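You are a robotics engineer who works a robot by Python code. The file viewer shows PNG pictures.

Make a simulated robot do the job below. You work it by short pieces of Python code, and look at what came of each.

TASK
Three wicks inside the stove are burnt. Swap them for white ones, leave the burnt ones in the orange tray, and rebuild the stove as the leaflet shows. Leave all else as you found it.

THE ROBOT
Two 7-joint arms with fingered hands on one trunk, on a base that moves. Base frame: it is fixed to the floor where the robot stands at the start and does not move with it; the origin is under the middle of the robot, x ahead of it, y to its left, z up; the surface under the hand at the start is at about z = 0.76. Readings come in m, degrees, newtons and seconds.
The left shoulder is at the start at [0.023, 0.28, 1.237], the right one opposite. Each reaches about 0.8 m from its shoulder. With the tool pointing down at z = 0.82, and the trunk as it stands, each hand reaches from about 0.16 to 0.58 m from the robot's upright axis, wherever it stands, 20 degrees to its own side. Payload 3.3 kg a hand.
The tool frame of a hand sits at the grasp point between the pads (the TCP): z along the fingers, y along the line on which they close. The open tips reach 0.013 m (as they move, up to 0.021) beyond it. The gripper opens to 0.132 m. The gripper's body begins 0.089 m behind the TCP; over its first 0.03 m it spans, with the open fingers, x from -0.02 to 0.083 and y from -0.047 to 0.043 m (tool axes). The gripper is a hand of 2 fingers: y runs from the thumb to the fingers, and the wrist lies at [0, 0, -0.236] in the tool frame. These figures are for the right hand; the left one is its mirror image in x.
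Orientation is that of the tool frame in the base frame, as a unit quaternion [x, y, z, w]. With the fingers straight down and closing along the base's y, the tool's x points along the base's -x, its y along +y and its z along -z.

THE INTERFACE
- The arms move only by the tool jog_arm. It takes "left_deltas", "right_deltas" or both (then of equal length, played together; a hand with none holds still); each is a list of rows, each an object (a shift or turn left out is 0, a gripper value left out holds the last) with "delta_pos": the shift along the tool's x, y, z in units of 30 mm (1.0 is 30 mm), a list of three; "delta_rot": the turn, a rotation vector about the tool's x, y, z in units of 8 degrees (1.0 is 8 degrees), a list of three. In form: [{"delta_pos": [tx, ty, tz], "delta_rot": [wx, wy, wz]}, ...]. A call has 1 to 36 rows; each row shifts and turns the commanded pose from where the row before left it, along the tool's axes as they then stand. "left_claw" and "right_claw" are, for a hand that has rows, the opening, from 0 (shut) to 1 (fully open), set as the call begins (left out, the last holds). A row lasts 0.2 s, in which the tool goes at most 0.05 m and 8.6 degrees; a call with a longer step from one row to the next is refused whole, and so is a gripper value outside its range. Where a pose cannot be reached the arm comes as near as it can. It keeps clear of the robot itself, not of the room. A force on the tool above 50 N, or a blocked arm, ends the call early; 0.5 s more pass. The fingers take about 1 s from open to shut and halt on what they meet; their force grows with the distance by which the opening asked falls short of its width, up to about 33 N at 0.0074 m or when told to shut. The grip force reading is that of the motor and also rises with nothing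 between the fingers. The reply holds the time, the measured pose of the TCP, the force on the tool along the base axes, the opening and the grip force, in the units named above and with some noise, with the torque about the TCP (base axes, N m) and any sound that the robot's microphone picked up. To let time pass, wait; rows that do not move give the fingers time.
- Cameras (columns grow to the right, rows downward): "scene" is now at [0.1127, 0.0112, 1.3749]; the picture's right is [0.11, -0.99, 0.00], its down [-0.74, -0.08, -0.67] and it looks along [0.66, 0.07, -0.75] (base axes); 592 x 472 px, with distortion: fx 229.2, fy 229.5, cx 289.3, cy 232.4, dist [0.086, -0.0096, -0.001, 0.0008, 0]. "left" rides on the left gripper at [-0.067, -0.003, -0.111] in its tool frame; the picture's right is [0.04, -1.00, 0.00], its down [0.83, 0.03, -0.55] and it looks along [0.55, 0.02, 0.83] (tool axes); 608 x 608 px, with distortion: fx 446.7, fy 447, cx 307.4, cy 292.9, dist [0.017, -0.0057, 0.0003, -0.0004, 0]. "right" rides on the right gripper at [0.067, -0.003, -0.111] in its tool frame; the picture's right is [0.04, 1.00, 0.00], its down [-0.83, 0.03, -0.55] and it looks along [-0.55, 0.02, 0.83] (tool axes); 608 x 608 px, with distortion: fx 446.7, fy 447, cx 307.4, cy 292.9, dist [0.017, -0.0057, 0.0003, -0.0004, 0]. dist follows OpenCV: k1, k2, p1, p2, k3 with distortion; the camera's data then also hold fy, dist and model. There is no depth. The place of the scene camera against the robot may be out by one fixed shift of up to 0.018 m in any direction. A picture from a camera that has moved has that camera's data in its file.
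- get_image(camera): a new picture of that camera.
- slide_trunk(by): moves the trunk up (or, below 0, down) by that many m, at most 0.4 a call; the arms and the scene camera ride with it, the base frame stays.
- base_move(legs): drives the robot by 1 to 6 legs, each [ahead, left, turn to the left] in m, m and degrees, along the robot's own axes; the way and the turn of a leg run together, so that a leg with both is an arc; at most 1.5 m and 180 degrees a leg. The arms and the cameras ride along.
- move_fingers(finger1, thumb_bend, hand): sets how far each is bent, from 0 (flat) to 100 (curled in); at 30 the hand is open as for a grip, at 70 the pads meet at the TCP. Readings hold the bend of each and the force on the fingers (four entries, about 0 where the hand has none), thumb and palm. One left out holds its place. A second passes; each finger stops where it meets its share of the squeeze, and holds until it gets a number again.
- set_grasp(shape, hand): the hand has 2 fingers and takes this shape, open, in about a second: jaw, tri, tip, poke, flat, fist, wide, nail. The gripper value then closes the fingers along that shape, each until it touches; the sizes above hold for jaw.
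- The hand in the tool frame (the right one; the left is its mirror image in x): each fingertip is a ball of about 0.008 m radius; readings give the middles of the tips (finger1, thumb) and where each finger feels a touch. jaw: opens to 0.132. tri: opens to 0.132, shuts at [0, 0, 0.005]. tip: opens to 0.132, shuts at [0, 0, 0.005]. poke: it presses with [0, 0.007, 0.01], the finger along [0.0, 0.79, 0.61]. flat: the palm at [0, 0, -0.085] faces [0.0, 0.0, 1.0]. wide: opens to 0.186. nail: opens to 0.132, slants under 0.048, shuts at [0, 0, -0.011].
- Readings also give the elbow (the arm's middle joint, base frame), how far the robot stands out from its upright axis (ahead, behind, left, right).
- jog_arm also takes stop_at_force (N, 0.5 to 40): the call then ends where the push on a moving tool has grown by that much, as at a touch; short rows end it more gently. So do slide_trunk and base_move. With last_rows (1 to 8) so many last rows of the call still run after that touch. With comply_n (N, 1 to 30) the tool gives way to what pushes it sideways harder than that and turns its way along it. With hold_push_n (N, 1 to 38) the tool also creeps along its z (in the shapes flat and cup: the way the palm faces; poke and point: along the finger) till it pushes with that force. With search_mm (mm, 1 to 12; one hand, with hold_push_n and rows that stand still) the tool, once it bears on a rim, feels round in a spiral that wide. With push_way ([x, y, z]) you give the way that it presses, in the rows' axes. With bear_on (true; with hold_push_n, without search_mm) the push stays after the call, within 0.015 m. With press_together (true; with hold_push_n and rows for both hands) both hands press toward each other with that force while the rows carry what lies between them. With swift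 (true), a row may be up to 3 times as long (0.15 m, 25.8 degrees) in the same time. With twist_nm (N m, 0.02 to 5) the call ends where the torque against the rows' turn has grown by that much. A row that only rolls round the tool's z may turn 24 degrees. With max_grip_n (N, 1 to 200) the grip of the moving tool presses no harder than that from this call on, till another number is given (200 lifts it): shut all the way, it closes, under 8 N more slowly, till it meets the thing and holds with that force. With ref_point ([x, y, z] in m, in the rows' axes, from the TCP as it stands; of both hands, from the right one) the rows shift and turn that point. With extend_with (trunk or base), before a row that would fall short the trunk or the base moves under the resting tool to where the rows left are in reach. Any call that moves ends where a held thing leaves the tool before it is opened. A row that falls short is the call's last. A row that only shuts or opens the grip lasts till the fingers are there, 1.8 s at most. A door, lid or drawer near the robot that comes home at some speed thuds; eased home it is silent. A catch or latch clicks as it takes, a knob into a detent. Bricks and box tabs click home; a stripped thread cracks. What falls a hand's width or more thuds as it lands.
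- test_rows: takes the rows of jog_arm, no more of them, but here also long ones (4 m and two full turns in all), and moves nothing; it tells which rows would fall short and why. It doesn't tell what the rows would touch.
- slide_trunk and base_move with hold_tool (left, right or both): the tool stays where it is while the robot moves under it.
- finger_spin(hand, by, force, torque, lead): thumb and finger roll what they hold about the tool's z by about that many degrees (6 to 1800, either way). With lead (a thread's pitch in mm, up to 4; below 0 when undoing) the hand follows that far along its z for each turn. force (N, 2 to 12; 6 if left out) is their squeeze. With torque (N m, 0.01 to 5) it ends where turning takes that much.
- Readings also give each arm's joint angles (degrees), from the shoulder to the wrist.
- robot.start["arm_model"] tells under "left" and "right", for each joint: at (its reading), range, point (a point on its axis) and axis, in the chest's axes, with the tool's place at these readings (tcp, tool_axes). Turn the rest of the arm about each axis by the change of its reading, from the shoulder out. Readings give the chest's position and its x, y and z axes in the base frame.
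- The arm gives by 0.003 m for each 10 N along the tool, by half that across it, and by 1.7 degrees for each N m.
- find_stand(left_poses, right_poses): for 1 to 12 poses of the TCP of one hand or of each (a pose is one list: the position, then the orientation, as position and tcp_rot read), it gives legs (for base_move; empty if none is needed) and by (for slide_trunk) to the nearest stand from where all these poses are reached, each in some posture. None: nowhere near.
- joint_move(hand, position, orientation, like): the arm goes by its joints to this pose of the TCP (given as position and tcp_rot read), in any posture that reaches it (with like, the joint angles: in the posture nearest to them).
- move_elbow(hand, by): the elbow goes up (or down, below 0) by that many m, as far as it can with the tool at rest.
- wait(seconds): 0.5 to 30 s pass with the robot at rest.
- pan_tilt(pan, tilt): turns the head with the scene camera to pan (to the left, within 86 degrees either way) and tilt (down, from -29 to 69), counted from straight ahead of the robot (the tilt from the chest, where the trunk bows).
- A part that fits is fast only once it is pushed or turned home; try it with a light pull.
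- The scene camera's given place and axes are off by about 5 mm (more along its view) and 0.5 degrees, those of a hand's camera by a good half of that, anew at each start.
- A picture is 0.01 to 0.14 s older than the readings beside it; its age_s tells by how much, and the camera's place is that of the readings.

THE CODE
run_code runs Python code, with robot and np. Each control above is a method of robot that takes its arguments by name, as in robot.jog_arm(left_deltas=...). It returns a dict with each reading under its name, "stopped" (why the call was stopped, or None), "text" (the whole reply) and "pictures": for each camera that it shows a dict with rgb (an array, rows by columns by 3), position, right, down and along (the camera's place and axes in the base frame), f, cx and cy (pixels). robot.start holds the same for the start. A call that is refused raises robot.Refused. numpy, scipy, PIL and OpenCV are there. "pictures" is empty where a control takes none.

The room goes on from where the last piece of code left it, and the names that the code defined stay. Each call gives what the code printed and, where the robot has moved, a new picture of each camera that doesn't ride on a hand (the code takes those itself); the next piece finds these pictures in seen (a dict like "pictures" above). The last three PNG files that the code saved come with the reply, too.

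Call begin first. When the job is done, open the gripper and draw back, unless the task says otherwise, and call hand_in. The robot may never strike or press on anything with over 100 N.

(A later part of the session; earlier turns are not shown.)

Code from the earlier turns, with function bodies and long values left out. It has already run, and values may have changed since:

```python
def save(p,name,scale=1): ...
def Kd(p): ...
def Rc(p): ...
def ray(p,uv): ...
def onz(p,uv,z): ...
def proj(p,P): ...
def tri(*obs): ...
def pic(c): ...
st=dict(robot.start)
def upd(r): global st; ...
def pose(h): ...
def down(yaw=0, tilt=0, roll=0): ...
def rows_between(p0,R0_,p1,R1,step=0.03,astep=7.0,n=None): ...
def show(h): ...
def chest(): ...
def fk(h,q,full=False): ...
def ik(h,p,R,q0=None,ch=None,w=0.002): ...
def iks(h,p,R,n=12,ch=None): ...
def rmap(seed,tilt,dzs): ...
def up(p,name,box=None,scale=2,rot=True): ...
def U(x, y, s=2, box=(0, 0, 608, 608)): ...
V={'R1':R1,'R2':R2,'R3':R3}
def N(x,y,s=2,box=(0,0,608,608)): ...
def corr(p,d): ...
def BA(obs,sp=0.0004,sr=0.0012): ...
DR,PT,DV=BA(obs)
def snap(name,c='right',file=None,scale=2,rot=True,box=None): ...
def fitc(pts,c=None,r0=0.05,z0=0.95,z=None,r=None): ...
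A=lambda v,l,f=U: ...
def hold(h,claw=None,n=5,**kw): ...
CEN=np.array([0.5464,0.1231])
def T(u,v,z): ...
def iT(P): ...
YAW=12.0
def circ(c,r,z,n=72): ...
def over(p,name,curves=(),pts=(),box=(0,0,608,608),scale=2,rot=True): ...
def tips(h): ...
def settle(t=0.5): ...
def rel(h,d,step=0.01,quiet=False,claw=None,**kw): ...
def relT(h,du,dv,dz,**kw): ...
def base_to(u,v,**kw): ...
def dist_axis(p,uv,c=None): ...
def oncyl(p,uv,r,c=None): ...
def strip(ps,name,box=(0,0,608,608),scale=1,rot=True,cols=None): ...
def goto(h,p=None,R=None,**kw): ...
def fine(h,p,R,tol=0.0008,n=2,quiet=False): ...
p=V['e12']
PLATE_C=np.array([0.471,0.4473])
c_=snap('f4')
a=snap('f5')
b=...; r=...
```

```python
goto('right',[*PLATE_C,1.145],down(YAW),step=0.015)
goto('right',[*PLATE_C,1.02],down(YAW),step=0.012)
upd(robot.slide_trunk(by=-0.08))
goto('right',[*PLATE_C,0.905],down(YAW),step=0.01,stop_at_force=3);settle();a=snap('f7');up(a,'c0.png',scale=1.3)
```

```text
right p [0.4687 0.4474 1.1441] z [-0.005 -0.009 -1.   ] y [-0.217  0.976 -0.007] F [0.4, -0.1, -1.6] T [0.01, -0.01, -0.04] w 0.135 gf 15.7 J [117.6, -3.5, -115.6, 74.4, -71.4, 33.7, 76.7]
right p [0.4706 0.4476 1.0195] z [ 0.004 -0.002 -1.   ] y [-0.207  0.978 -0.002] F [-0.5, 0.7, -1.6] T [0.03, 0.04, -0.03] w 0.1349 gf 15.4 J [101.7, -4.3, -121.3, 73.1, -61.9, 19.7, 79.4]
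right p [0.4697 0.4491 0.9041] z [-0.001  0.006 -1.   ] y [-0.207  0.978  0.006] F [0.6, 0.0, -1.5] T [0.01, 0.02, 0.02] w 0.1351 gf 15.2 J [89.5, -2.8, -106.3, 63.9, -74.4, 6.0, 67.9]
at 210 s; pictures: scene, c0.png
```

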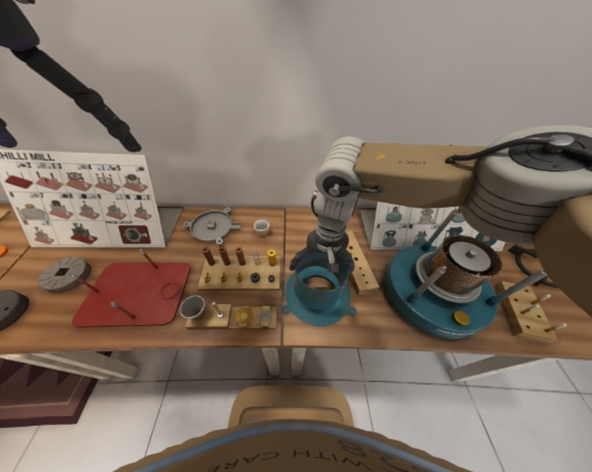

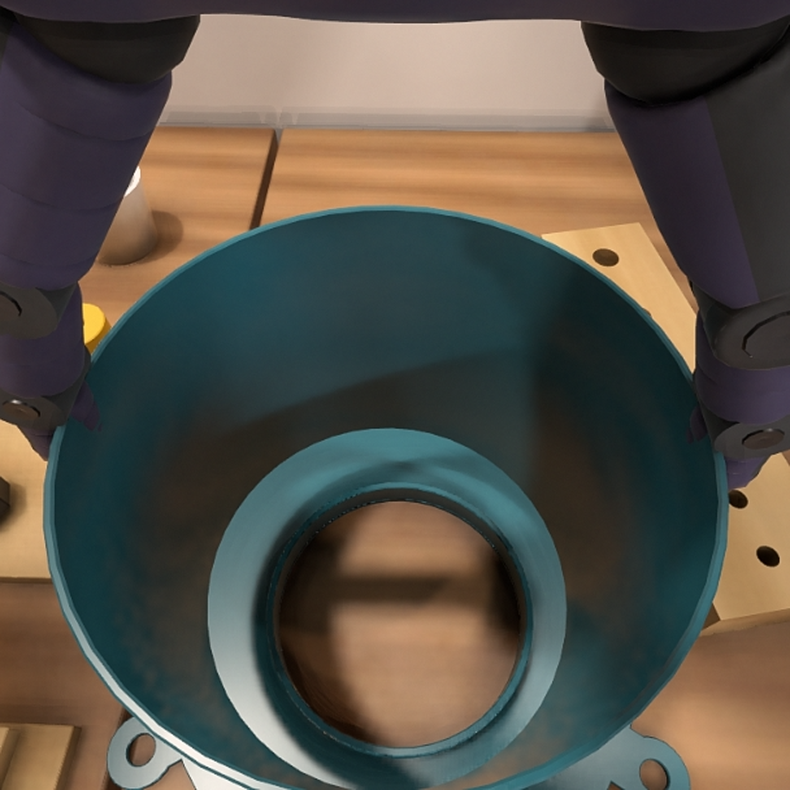

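```python
relT('right',0.001,-0.004,-0.018,step=0.006,stop_at_force=3,quiet=True)
rel('right',[0,0,-0.028],step=0.003,stop_at_force=3);settle();show('right');SHELL_PUT=pose('right')
hold('right',0.84,6);show('right')
rel('right',[0,0,0.06],step=0.012,quiet=True,stop_at_force=3);settle();a=snap('f8');up(a,'c0.png',scale=1.3)
```

```text
STOPPED: stopped in row 9 (right hand): the force on the tool changed by as much as was asked; the commanded pose now lies on the row's line, as far along as the tool got
right p [0.4708 0.4452 0.8679] z [-0.     0.004 -1.   ] y [-0.207  0.978  0.004] F [0.5, -0.4, -2.0] T [-0.02, 0.0, 0.01] w 0.135 gf 15.0 J [86.5, -3.9, -111.4, 61.0, -69.1, 6.2, 67.0]
right p [0.4708 0.4454 0.868 ] z [-0.001  0.006 -1.   ] y [-0.207  0.978  0.006] F [-0.5, 0.1, -1.4] T [-0.02, 0.01, 0.02] w 0.135 gf 15.0 J [86.5, -3.8, -111.4, 61.1, -69.1, 6.2, 67.0]
right p [0.4713 0.4457 0.8681] z [ 0.001  0.006 -1.   ] y [-0.207  0.978  0.006] F [0.7, 0.4, -0.5] T [0.04, 0.0, 0.03] w 0.1553 gf 0.1 J [86.5, -3.8, -111.3, 61.1, -69.1, 6.3, 67.0]
at 219 s; pictures: scene, c0.png
```

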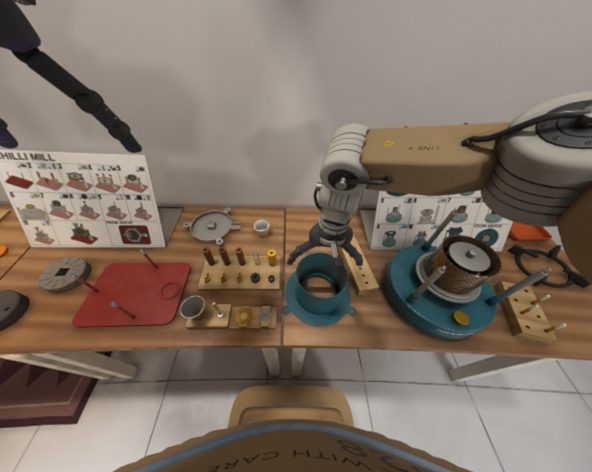

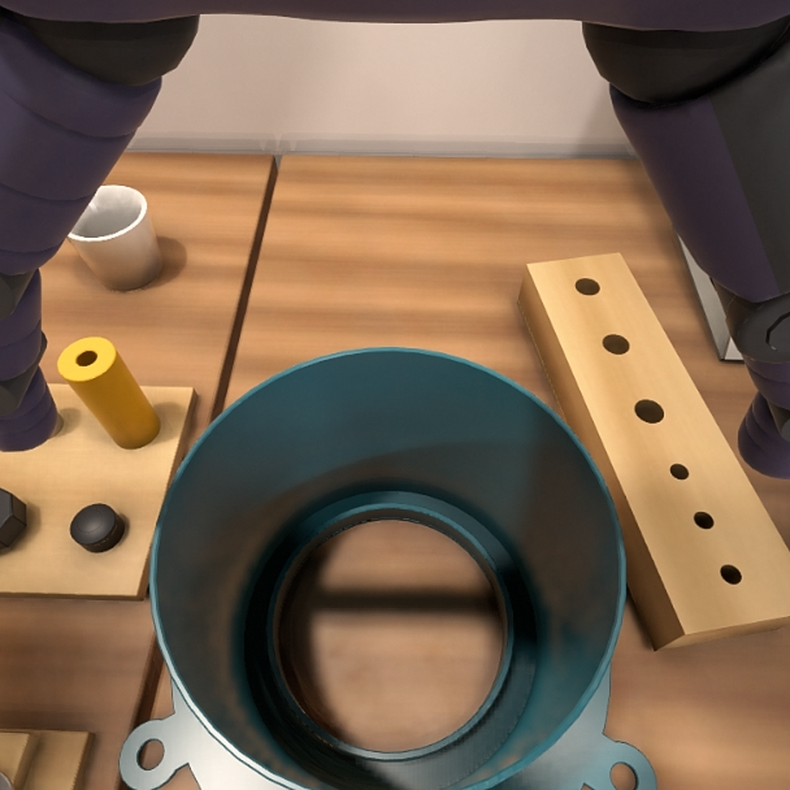

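```python
goto('right',T(-0.02,0.28,1.06),down(YAW),quiet=True)
upd(robot.slide_trunk(by=0.06))
upd(robot.set_grasp(shape='jaw',hand='right'))
base_to(-0.43,0.12);base_to(-0.41,0.12)
goto('right',T(0,0,1.06),down(YAW),claw=1.0)
fine('right',T(0,0,1.02),down(YAW))
p=snap('g1');over(p,'c1.png',[circ(CEN,0.058,0.967),circ(CEN,0.04,0.9626)],[PT[k] for k in ['PL','PB','PR','K']]);print(st['chest position'])
```

```text
base [-0.4295  0.1246  0.    ] 12.3
base [-0.4145  0.1173  0.    ] 12.0
right p [0.5469 0.1237 1.0612] z [-0.002 -0.004 -1.   ] y [-0.207  0.978 -0.004] F [0.3, 0.2, 0.7] T [0.0, 0.0, -0.01] w 0.1319 gf 0.1 J [109.9, 6.1, -114.2, 86.1, -69.4, 20.9, 79.8]
fine err mm [-0.2  1.5 -1.4] deg 0.13 J [104.5, 5.5, -116.0, 84.7, -66.8, 16.2, 79.4]
[0.124, 0.1527, 1.3323]
at 232 s; pictures: scene, c1.png
```

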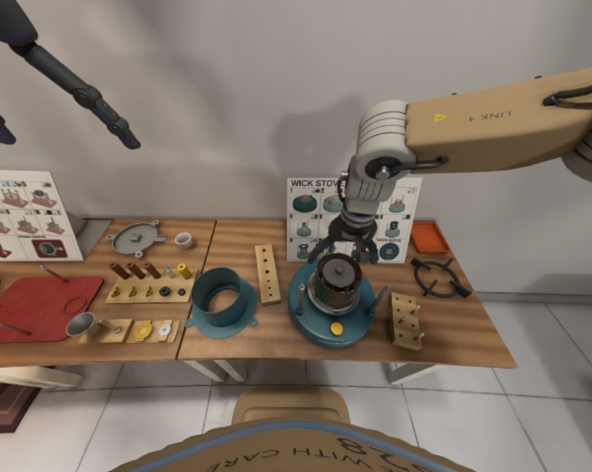

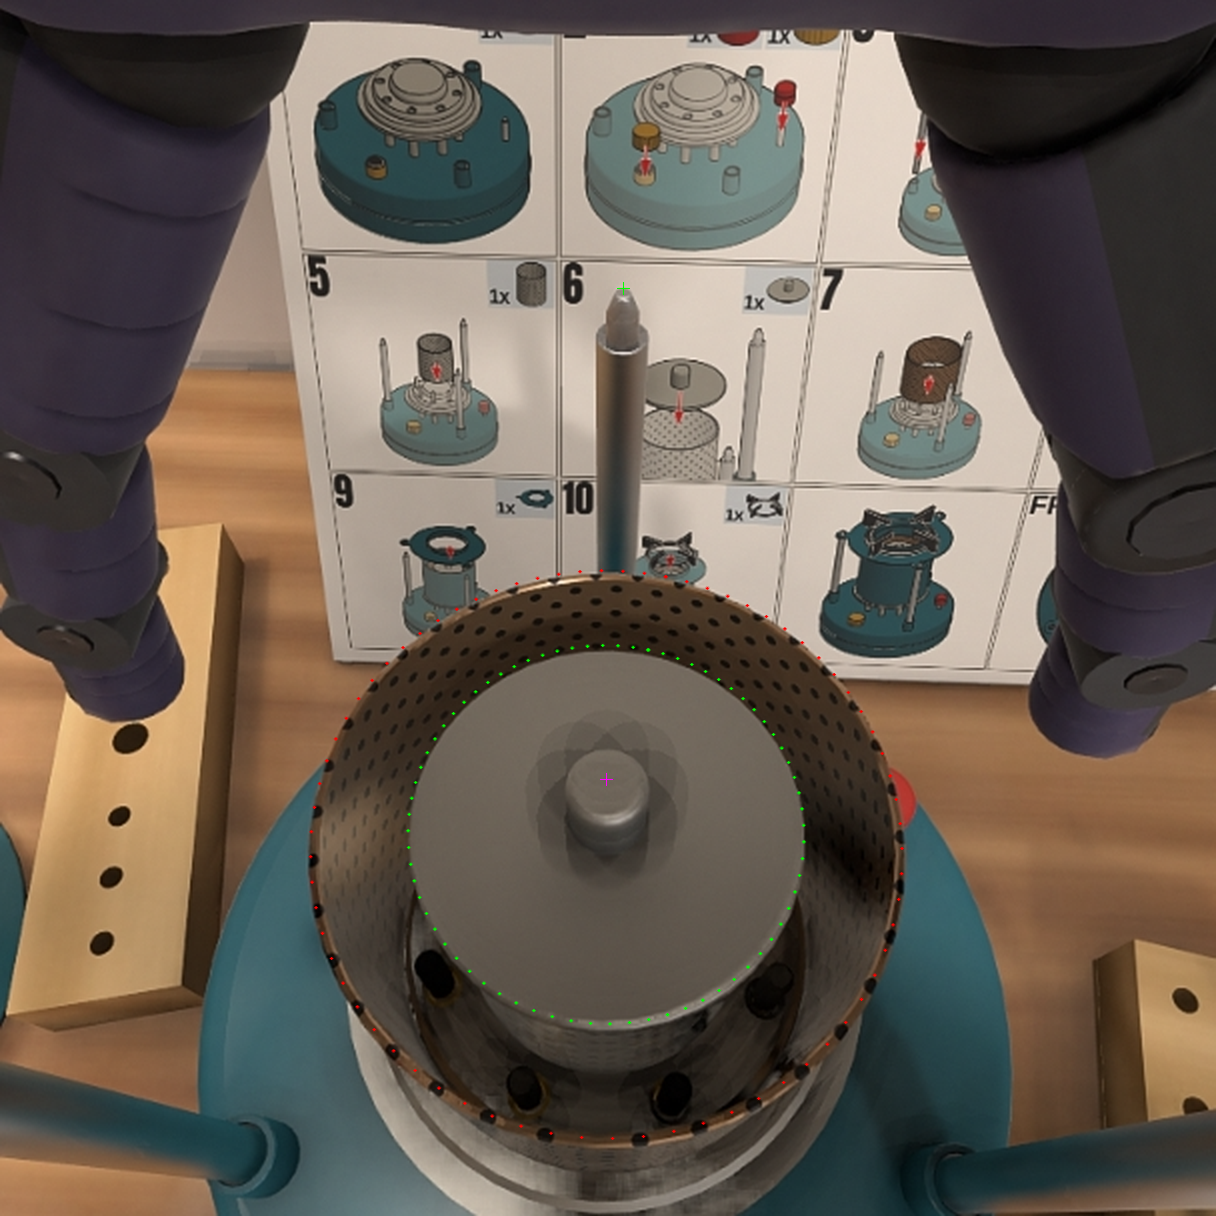

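```python
r=goto('right',T(-0.0005,0,0.955),down(YAW),step=0.006,stop_at_force=3);settle();print([iT(t) for t in tips('right')])
if not r['stopped']:
    hold('right',0.6,8,max_grip_n=12);settle();show('right');print([iT(t) for t in tips('right')],st['right_finger forces'])
    BROWN_GRIP=pose('right');a=snap('g2')
    r=rel('right',[0,0,0.018],step=0.003,stop_at_force=8);settle(1);show('right');b=snap('g3')
    strip([a,b],'m.png',scale=1.2)
```

```text
right p [0.5455 0.1228 0.9562] z [-0.004  0.004 -1.   ] y [-0.219  0.976  0.004] F [0.5, 0.6, -0.4] T [0.02, -0.02, 0.04] w 0.1319 gf 0.1 J [96.0, 4.4, -119.2, 80.4, -62.1, 10.4, 76.7]
[array([-0.0024,  0.074 ,  0.9521]), array([-0.0003, -0.0744,  0.9504])]
right p [0.5455 0.1224 0.9565] z [-0.003  0.008 -1.   ] y [-0.215  0.977  0.008] F [0.2, -0.9, 0.7] T [0.06, 0.04, -0.01] w 0.1143 gf 11.4 J [96.0, 4.5, -119.1, 80.5, -62.0, 10.4, 76.7]
[array([-0.0015,  0.0625,  0.9514]), array([-0.0009, -0.0649,  0.9499])] [11.2, 0.1, 0.0, 0.0, 11.9, 0.0]
right p [0.5459 0.1241 0.9725] z [-0.003  0.006 -1.   ] y [-0.215  0.977  0.006] F [0.3, -0.6, -0.7] T [-0.03, 0.0, -0.03] w 0.1143 gf 12.1 J [98.7, 4.8, -119.1, 82.2, -62.4, 12.1, 77.9]
right p [0.5459 0.124  0.9724] z [-0.003  0.006 -1.   ] y [-0.215  0.977  0.006] F [-1.2, -0.3, -2.2] T [0.0, 0.0, 0.03] w 0.1143 gf 12.0 J [98.7, 4.8, -119.2, 82.2, -62.4, 12.1, 77.9]
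at 242 s; pictures: scene, m.png
```

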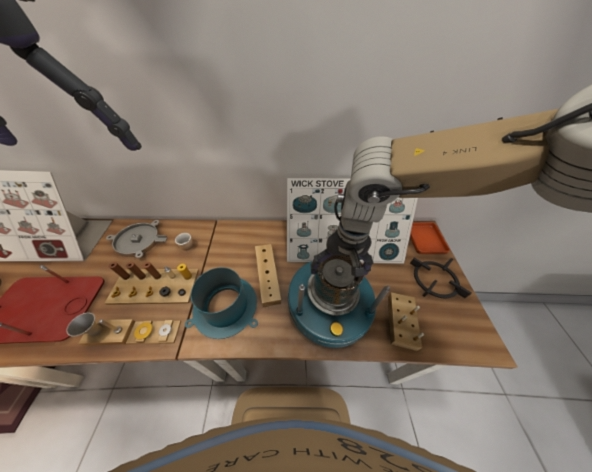

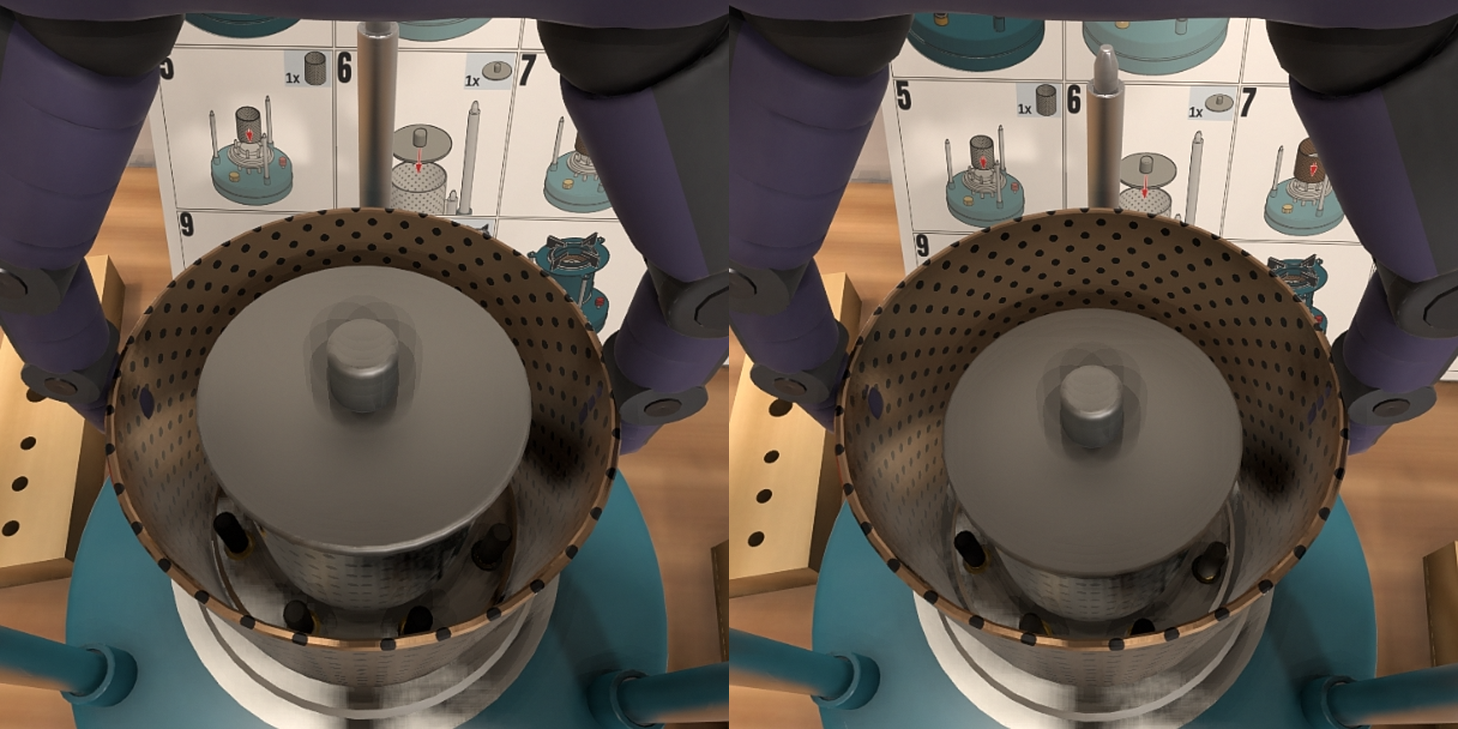

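```python
r=goto('right',T(0,0,1.125),down(YAW),step=0.007,stop_at_force=4)
assert not r['stopped']
settle();a=snap('g4')
goto('right',T(-0.02,-0.22,1.125),down(YAW),step=0.015)
print(goto('right',T(-0.075,-0.39,0.97),down(YAW),test=True).split('\n')[0])
goto('right',T(-0.075,-0.39,0.97),down(YAW),step=0.015)
goto('right',T(-0.075,-0.39,0.88),down(YAW),step=0.01,stop_at_force=3)
settle();b=snap('g5');strip([a,b],'m.png',scale=1.2)
```

```text
right p [0.5442 0.1239 1.1258] z [-0.004 -0.002 -1.   ] y [-0.209  0.978 -0.002] F [0.1, -0.3, -0.2] T [0.03, -0.03, -0.01] w 0.1142 gf 11.8 J [119.3, 5.9, -114.1, 86.4, -71.1, 30.1, 79.4]
right p [ 0.573  -0.0979  1.1261] z [ 0.004  0.002 -1.   ] y [-0.207  0.978  0.002] F [-0.2, -0.5, -1.4] T [0.0, 0.0, 0.02] w 0.1142 gf 12.0 J [128.0, 40.9, -126.3, 102.9, -74.2, 24.4, 56.6]
every row is in reach
right p [ 0.5541 -0.2722  0.9692] z [ 0.002  0.002 -1.   ] y [-0.207  0.978  0.002] F [-0.3, -0.2, -0.8] T [0.04, -0.01, -0.01] w 0.1137 gf 11.9 J [104.6, 68.7, -125.1, 93.0, -67.7, 3.9, 23.6]
right p [ 0.5568 -0.2737  0.8799] z [ 0.002  0.002 -1.   ] y [-0.207  0.978  0.002] F [-0.3, -0.2, -1.3] T [0.0, 0.01, 0.0] w 0.1137 gf 12.2 J [84.7, 63.4, -121.0, 82.6, -53.6, 1.8, 20.6]
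at 263 s; pictures: scene, m.png
```

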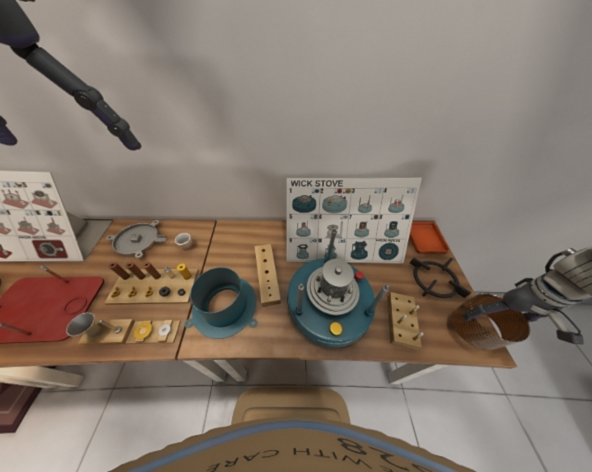

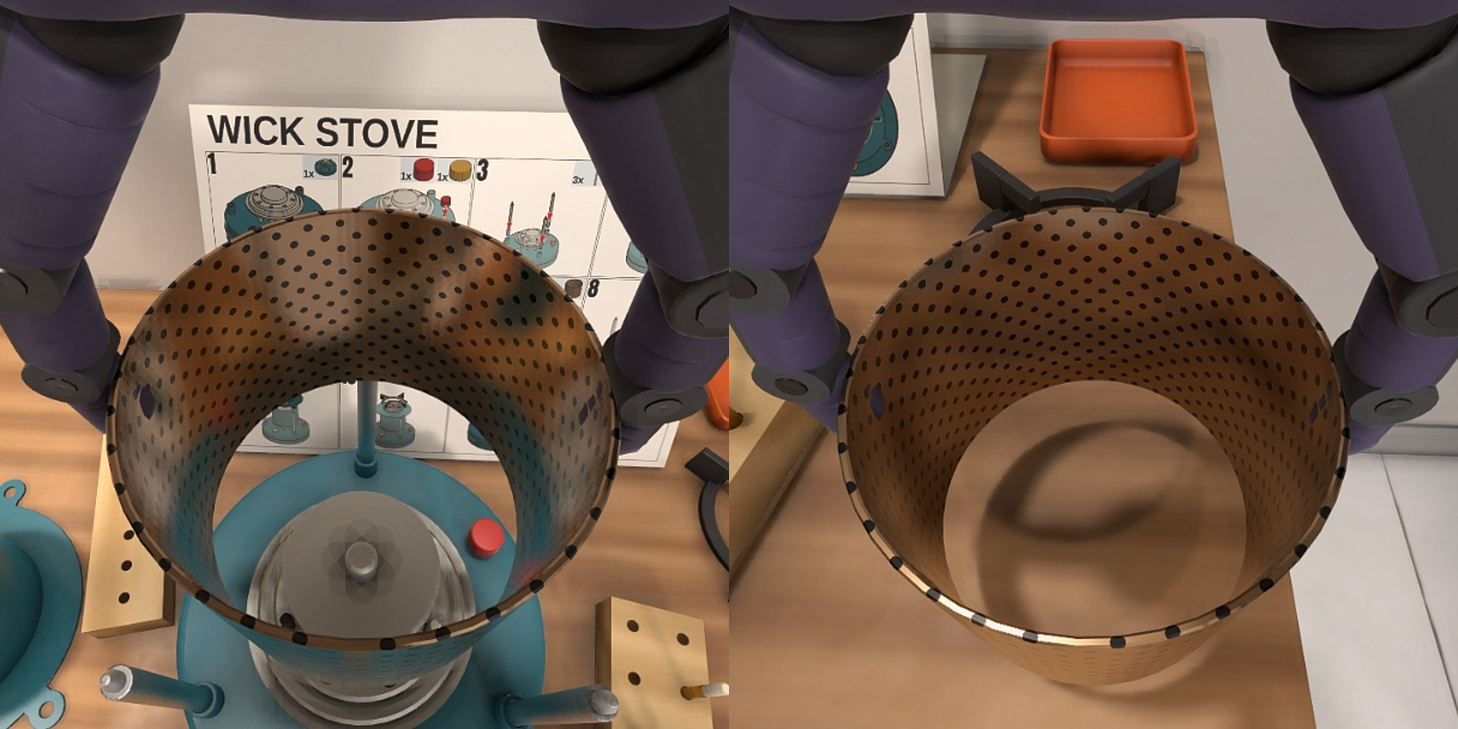

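```python
r=rel('right',[0,0,-0.05],step=0.003,stop_at_force=2.5);settle();show('right');BROWN_PUT=pose('right')
assert r['stopped']
hold('right',1.0,6)
rel('right',[0,0,0.06],step=0.012,quiet=True,stop_at_force=3);settle();a=snap('g6')
goto('right',T(-0.04,-0.25,1.06),down(YAW),quiet=True)
goto('right',T(0,0,1.06),down(YAW),claw=0.25)
fine('right',T(0,0,1.005),down(YAW))
p=snap('h1');over(p,'c1.png',[circ(CEN,0.04,0.9626)],[PT[k] for k in ['PL','PB','PR','K']]+list(tips('right')));up(a,'c0.png',scale=1.3)
```

```text
STOPPED: stopped in row 16 (right hand): the force on the tool changed by as much as was asked; the commanded pose now lies on the row's line, as far along as the tool got
right p [ 0.5562 -0.2746  0.8403] z [ 0.004  0.002 -1.   ] y [-0.207  0.978  0.002] F [0.5, -0.2, 0.6] T [0.05, 0.01, -0.03] w 0.1136 gf 11.8 J [77.5, 59.1, -121.8, 75.6, -46.5, 3.4, 19.8]
right p [ 0.5562 -0.2745  0.8404] z [ 0.004  0.    -1.   ] y [-0.209  0.978 -0.   ] F [-0.3, 0.5, 0.5] T [0.11, 0.04, 0.01] w 0.1136 gf 12.3 J [77.6, 59.1, -121.8, 75.7, -46.7, 3.1, 20.0]
right p [0.5469 0.123  1.0577] z [-0.002  0.004 -1.   ] y [-0.209  0.978  0.004] F [-0.2, 1.0, -1.3] T [-0.01, 0.01, 0.01] w 0.0325 gf 0.1 J [109.2, 6.6, -113.7, 86.3, -69.7, 20.1, 79.6]
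fine err mm [ 1.9 -0.7 -2.1] deg 0.26 J [102.1, 5.8, -116.3, 83.9, -65.9, 14.2, 78.6]
at 282 s; pictures: scene, c1.png, c0.png
```

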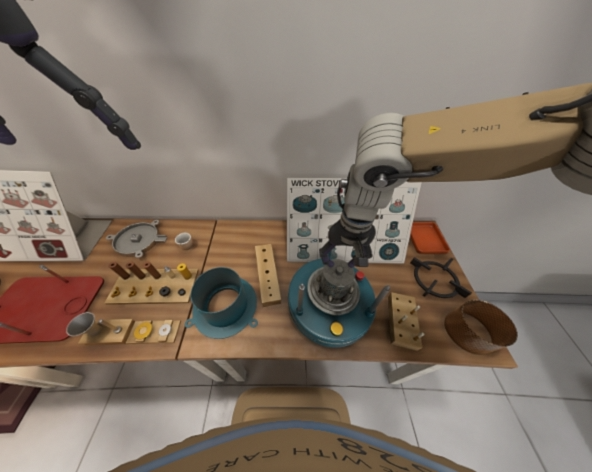

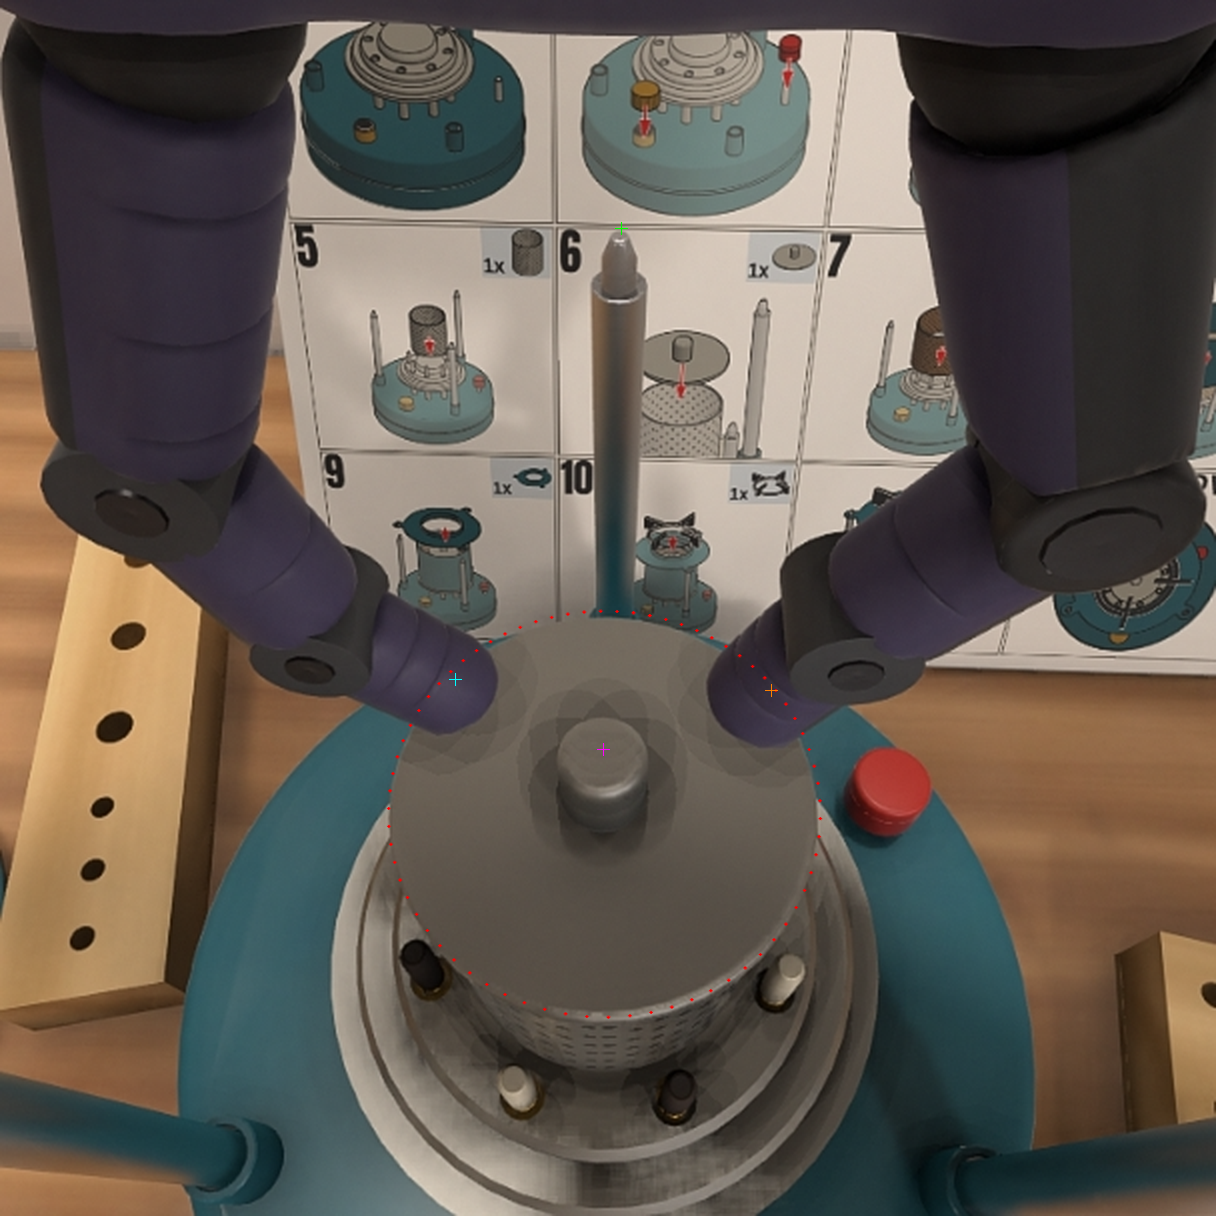

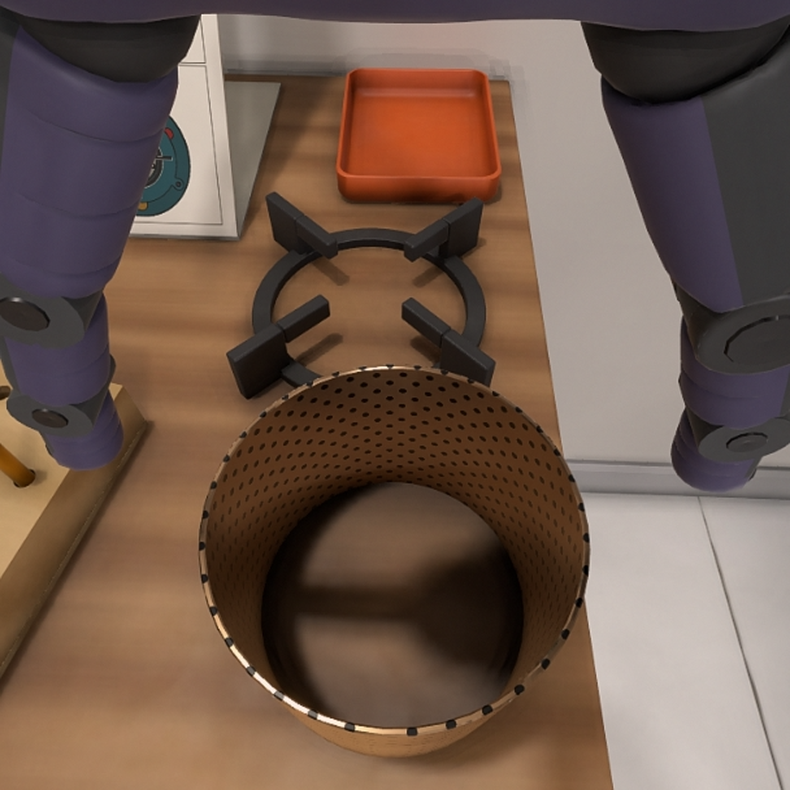

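```python
X,e=tri((V['a3'],U(320,742)),(V['a4'],N(570,962)),(V['a5'],N(308,970)));print(iT(X)-[-0.4445,0.1157,0],e)
X,e=tri((V['a3'],U(385,888)),(V['a4'],N(612,825)),(V['a5'],N(428,810)));print(iT(X)-[-0.4445,0.1157,0],e)
for z in (0.7,0.75,0.8,0.85): print(iT(onz(V['a3'],U(235,528),z))-[-0.4445,0.1157,0],iT(onz(V['a3'],U(410,370),z))-[-0.4445,0.1157,0])
print(st['stands out'])
```

```text
[ 0.1248 -0.123   0.6566] [1.1, 0.3, 1.1]
[ 0.1574 -0.1557  0.4428] [0.5, 0.7, 1.0]
[-0.0484 -0.0215  0.7   ] [-0.0492  0.2111  0.7   ]
[-0.0026 -0.0429  0.75  ] [-0.0033  0.1694  0.75  ]
[ 0.0432 -0.0643  0.8   ] [0.0426 0.1277 0.8   ]
[ 0.089  -0.0857  0.85  ] [0.0885 0.0861 0.85  ]
[0.498, 0.294, 0.395, 0.351]
at 282 s; pictures: none, as the robot has not moved
```

```python
rel('right',[0,0,0.06],step=0.02,quiet=True)
base_to(-0.365,0.08)
goto('right',T(0,0,1.06),down(YAW),quiet=True)
# look at how commanded small steps are followed
goto('right',T(0,0,1.0),down(YAW),step=0.01);settle();p0=iT(pose('right')[0]);print(p0)
for d in [(1,0,0),(1,0,0),(-1,0,0),(-1,0,0),(-1,0,0),(1,0,0),(0,1,0),(0,1,0),(0,-1,0),(0,-1,0),(0,0,1),(0,0,1),(0,0,-1),(0,0,-1)]:
    relT('right',*(np.array(d)*0.001),quiet=True);settle();p=snap('t')
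    print(d,((iT(pose('right')[0])-p0)*1000).round(1),(down(YAW).inv()*pose('right')[1]).as_rotvec(degrees=True).round(2))
```

```text
base [-0.3628  0.0789  0.    ] 12.4
right p [0.5453 0.1231 1.0001] z [ 0.  0. -1.] y [-0.209  0.978  0.   ] F [0.5, -0.1, 0.5] T [0.03, 0.02, 0.0] w 0.0325 gf 0.0 J [101.0, 2.1, -112.3, 93.4, -67.5, 9.3, 91.3]
[-0.0012  0.0002  1.0001]
(1, 0, 0) [ 0.4 -0.2 -0.2] [ 0.    0.   -0.06]
(1, 0, 0) [2.6 0.8 0.5] [ 0.    0.   -0.06]
(-1, 0, 0) [ 1.6  1.3 -1.4] [ 0.    0.   -0.06]
(-1, 0, 0) [ 0.9  0.6 -1.1] [ 0.    0.   -0.06]
(-1, 0, 0) [0.5 0.3 0.5] [ 0.    0.   -0.06]
(1, 0, 0) [-1.1 -0.6 -0.7] [ 0.    0.   -0.06]
(0, 1, 0) [ 1.2  1.1 -0.6] [ 0.    0.   -0.06]
(0, 1, 0) [ 0.2  3.4 -0.2] [ 0.    0.   -0.06]
(0, -1, 0) [ 1.2  2.1 -0.6] [ 0.    0.   -0.06]
(0, -1, 0) [ 0.6  1.2 -1.2] [ 0.    0.   -0.06]
(0, 0, 1) [ 0.1 -0.   0.5] [ 0.    0.   -0.06]
(0, 0, 1) [0.8 1.3 1. ] [ 0.    0.   -0.06]
(0, 0, -1) [0.4 0.5 0.5] [ 0.    0.   -0.06]
(0, 0, -1) [ 1.5  0.9 -1. ] [ 0.    0.   -0.06]
at 303 s; pictures: scene
```

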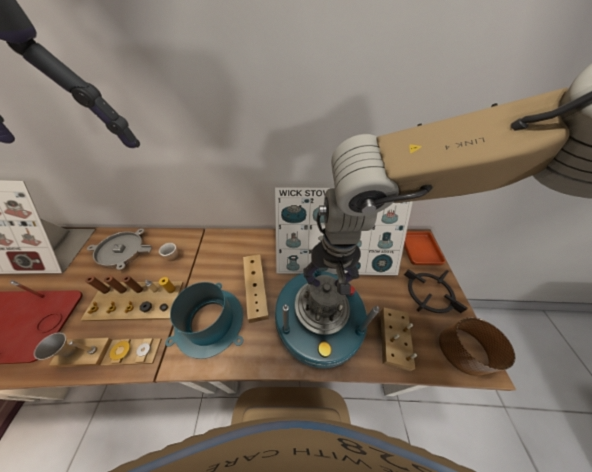

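```python
goto('right',T(-0.0003,0,0.977),down(YAW),step=0.004,stop_at_force=2.5);settle();print([iT(t) for t in tips('right')])
a=snap('h2')
hold('right',0.0,8,max_grip_n=10);settle();show('right');print([iT(t) for t in tips('right')],st['right_finger forces'])
LID_GRIP=pose('right');b=snap('h3')
r=rel('right',[0,0,0.02],step=0.003,stop_at_force=6);settle(1);show('right');c_=snap('h4')
strip([a,b,c_],'m.png',box=(130,90,480,400),scale=1.7)
```

```text
right p [0.5449 0.1225 0.9772] z [ 0.  0. -1.] y [-0.209  0.978  0.   ] F [-0.2, 0.4, 1.0] T [0.01, -0.04, -0.03] w 0.0325 gf 0.0 J [99.3, 1.5, -115.1, 92.7, -64.7, 7.8, 91.2]
[array([-0.0018,  0.0236,  0.9723]), array([-0.0019, -0.0254,  0.9721])]
right p [0.5448 0.1224 0.9772] z [ 0.  0. -1.] y [-0.209  0.978  0.   ] F [-0.2, -0.5, -0.3] T [-0.03, -0.01, 0.0] w 0.0124 gf 4.8 J [99.3, 1.5, -115.1, 92.7, -64.7, 7.7, 91.2]
[array([-0.0024,  0.0149,  0.972 ]), array([-0.0016, -0.0129,  0.9714])] [3.4, 0.0, 0.1, 0.1, 3.8, 0.0]
right p [0.5461 0.1231 0.9981] z [ 0.  0. -1.] y [-0.209  0.978  0.   ] F [-0.8, -1.2, -1.0] T [0.0, 0.0, -0.01] w 0.0115 gf 9.6 J [101.7, 2.0, -113.2, 93.8, -66.5, 9.8, 91.7]
right p [0.5458 0.1226 0.9981] z [ 0.  0. -1.] y [-0.209  0.978  0.   ] F [-0.6, -0.1, -0.5] T [0.0, 0.02, 0.05] w 0.0115 gf 10.0 J [101.7, 2.2, -113.2, 94.0, -66.5, 9.7, 91.8]
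at 312 s; pictures: scene, m.png
```

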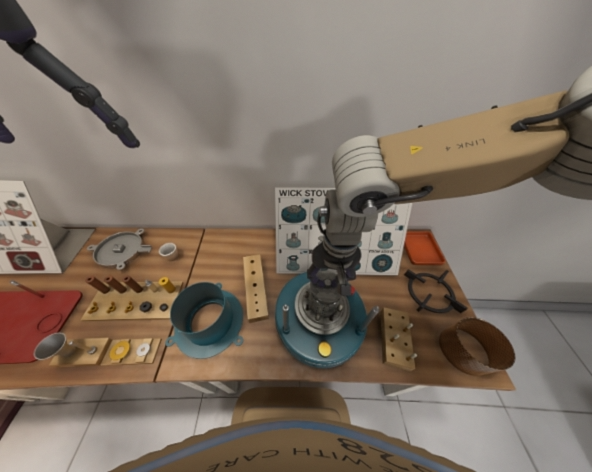

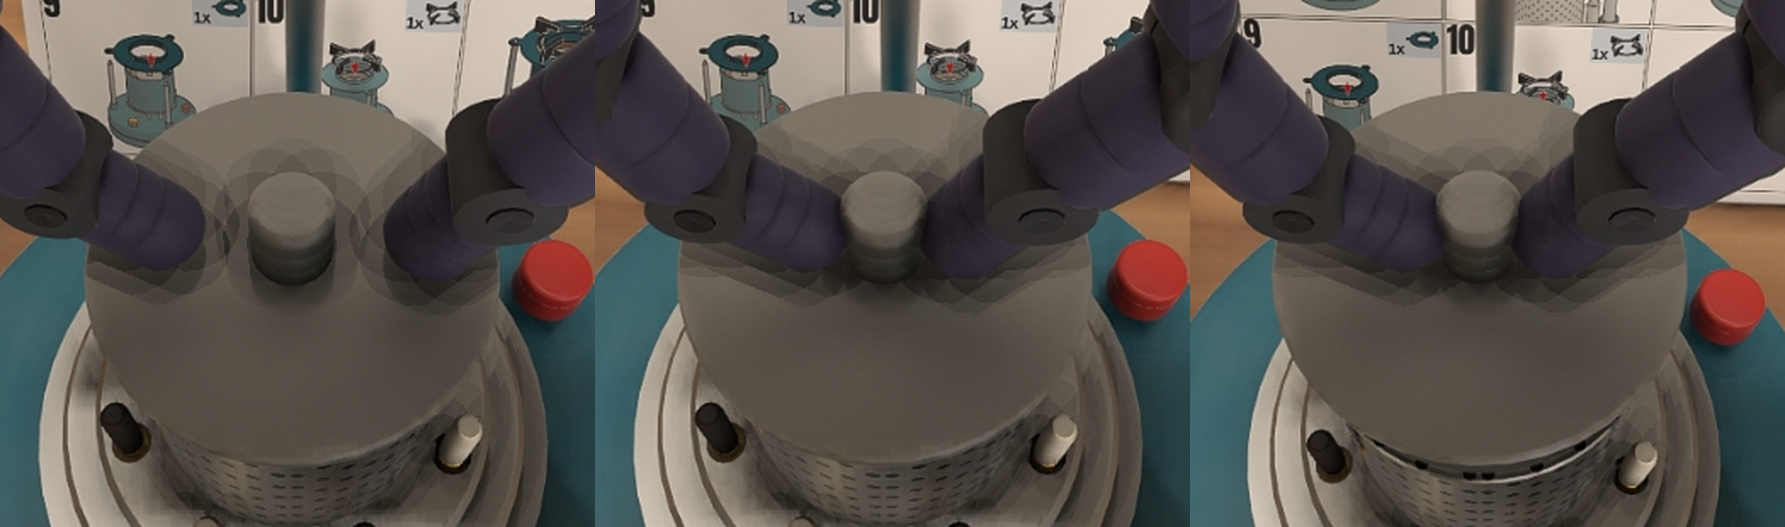

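```python
goto('right',T(0,0,1.05),down(YAW),step=0.01,quiet=True);settle()
s=pic('scene');c=proj(s,T(0,0,1.0))[0];up(s,'c0.png',box=(int(c[0]-50),int(c[1]-50),int(c[0]+50),int(c[1]+50)),scale=6,rot=False)
goto('right',T(0.04,-0.17,1.05),down(YAW),step=0.015,quiet=True)
print(goto('right',T(0.095,-0.17,0.78),down(YAW),test=True).split('\n')[0])
goto('right',T(0.095,-0.17,0.92),down(YAW),step=0.015)
upd(robot.slide_trunk(by=-0.07));settle();print(st['right_elbow'],iT(st['right_elbow']))
print(goto('right',T(0.095,-0.17,0.775),down(YAW),test=True).split('\n')[0])
a=snap('h5');over(a,'c1.png',[circ(T(0.095,-0.17,0)[:2],0.04,0.76)],scale=1.5)
```

```text
every row is in reach
right p [ 0.6746 -0.023   0.9199] z [ 0.    -0.002 -1.   ] y [-0.197  0.98  -0.002] F [0.9, 0.5, -0.5] T [-0.01, -0.01, -0.01] w 0.0116 gf 9.9 J [91.8, 18.6, -124.6, 70.6, -57.7, 12.0, 55.8]
[0.5393, -0.1669, 1.2082] [-0.0672 -0.2822  1.2082]
every row is in reach
at 324 s; pictures: scene, c0.png, c1.png
```

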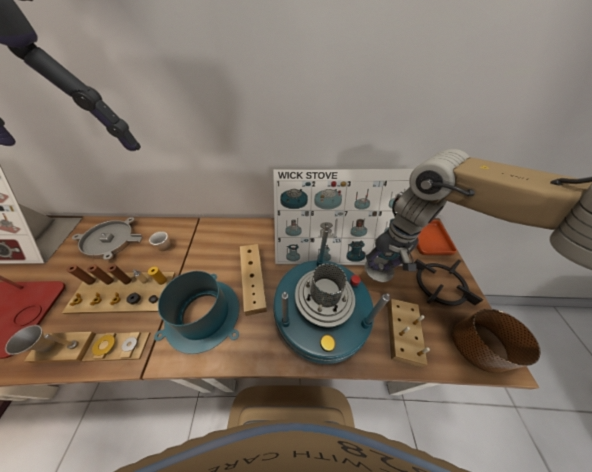

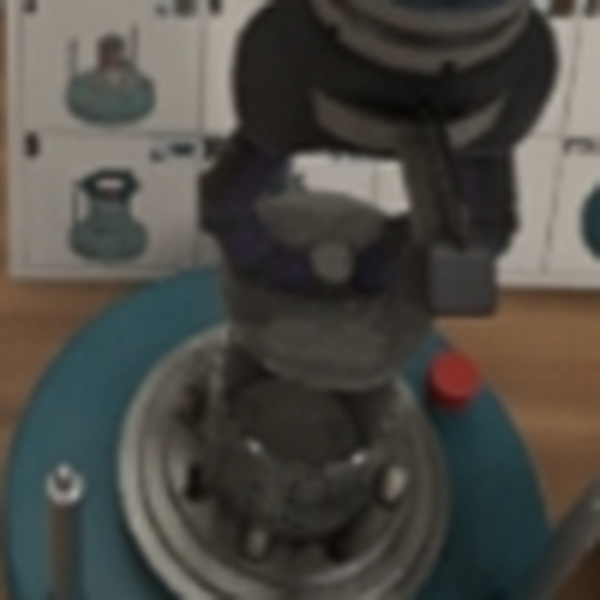

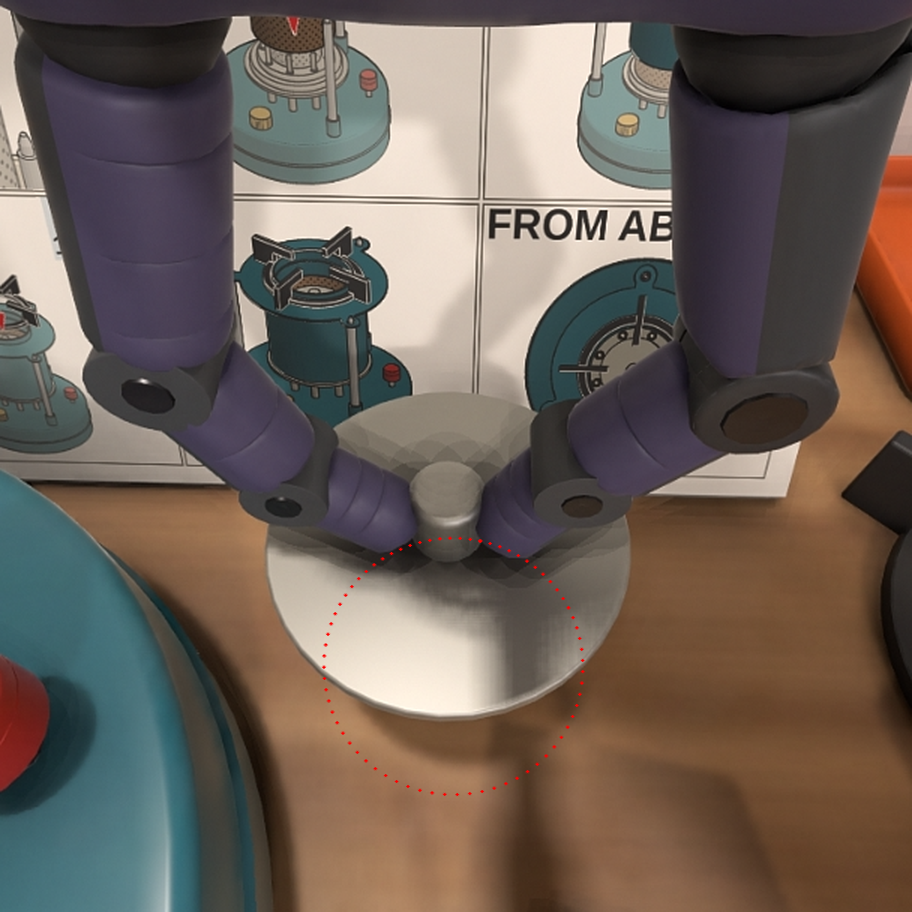

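```python
r=goto('right',T(0.095,-0.17,0.805),down(YAW),step=0.006,stop_at_force=2.5)
if not r['stopped']: r=rel('right',[0,0,-0.036],step=0.003,stop_at_force=2.5)
settle();show('right');LID_PUT=pose('right');assert r['stopped']
a=snap('h6')
hold('right',0.25,5)
rel('right',[0,0,0.04],step=0.01,quiet=True,stop_at_force=3);settle();b=snap('h7')
upd(robot.slide_trunk(by=0.05))
goto('right',T(0.06,-0.18,1.05),down(YAW),quiet=True)
goto('right',T(0,0,1.05),down(YAW),claw=0.7)
goto('right',T(0,0,1.0),down(YAW),step=0.015);settle()
p=snap('i1');up(p,'c1.png');strip([a,b],'m.png')
```

```text
right p [ 0.6744 -0.022   0.8045] z [-0.002 -0.    -1.   ] y [-0.205  0.979  0.   ] F [-0.6, -0.4, -0.9] T [-0.02, 0.01, -0.02] w 0.0116 gf 10.0 J [75.9, 18.9, -101.3, 56.4, -68.8, -2.9, 38.6]
STOPPED: stopped in row 9 (right hand): the force on the tool changed by as much as was asked; the commanded pose now lies on the row's line, as far along as the tool got
right p [ 0.6727 -0.0235  0.784 ] z [-0.002 -0.    -1.   ] y [-0.215  0.977  0.   ] F [0.1, 0.3, -0.4] T [0.01, 0.0, -0.02] w 0.0119 gf 10.1 J [73.5, 17.0, -102.6, 51.7, -66.0, -2.3, 35.8]
right p [ 0.6727 -0.0236  0.784 ] z [-0.002 -0.    -1.   ] y [-0.215  0.977  0.   ] F [-0.8, 0.5, -0.9] T [0.03, -0.01, -0.01] w 0.0119 gf 9.9 J [73.5, 17.0, -102.6, 51.7, -66.0, -2.3, 35.8]
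right p [0.5495 0.124  1.0509] z [ 0.002 -0.004 -1.   ] y [-0.207  0.978 -0.004] F [0.4, 0.9, 0.9] T [0.02, -0.03, -0.03] w 0.0921 gf 0.1 J [110.7, 3.0, -108.4, 95.5, -71.1, 18.4, 92.5]
right p [0.5447 0.1248 0.9991] z [-0.002  0.002 -1.   ] y [-0.207  0.978  0.002] F [-0.9, -0.4, 0.3] T [0.0, 0.02, -0.02] w 0.0921 gf 0.1 J [103.9, 2.4, -111.5, 94.7, -67.9, 11.7, 92.3]
at 342 s; pictures: scene, c1.png, m.png
```

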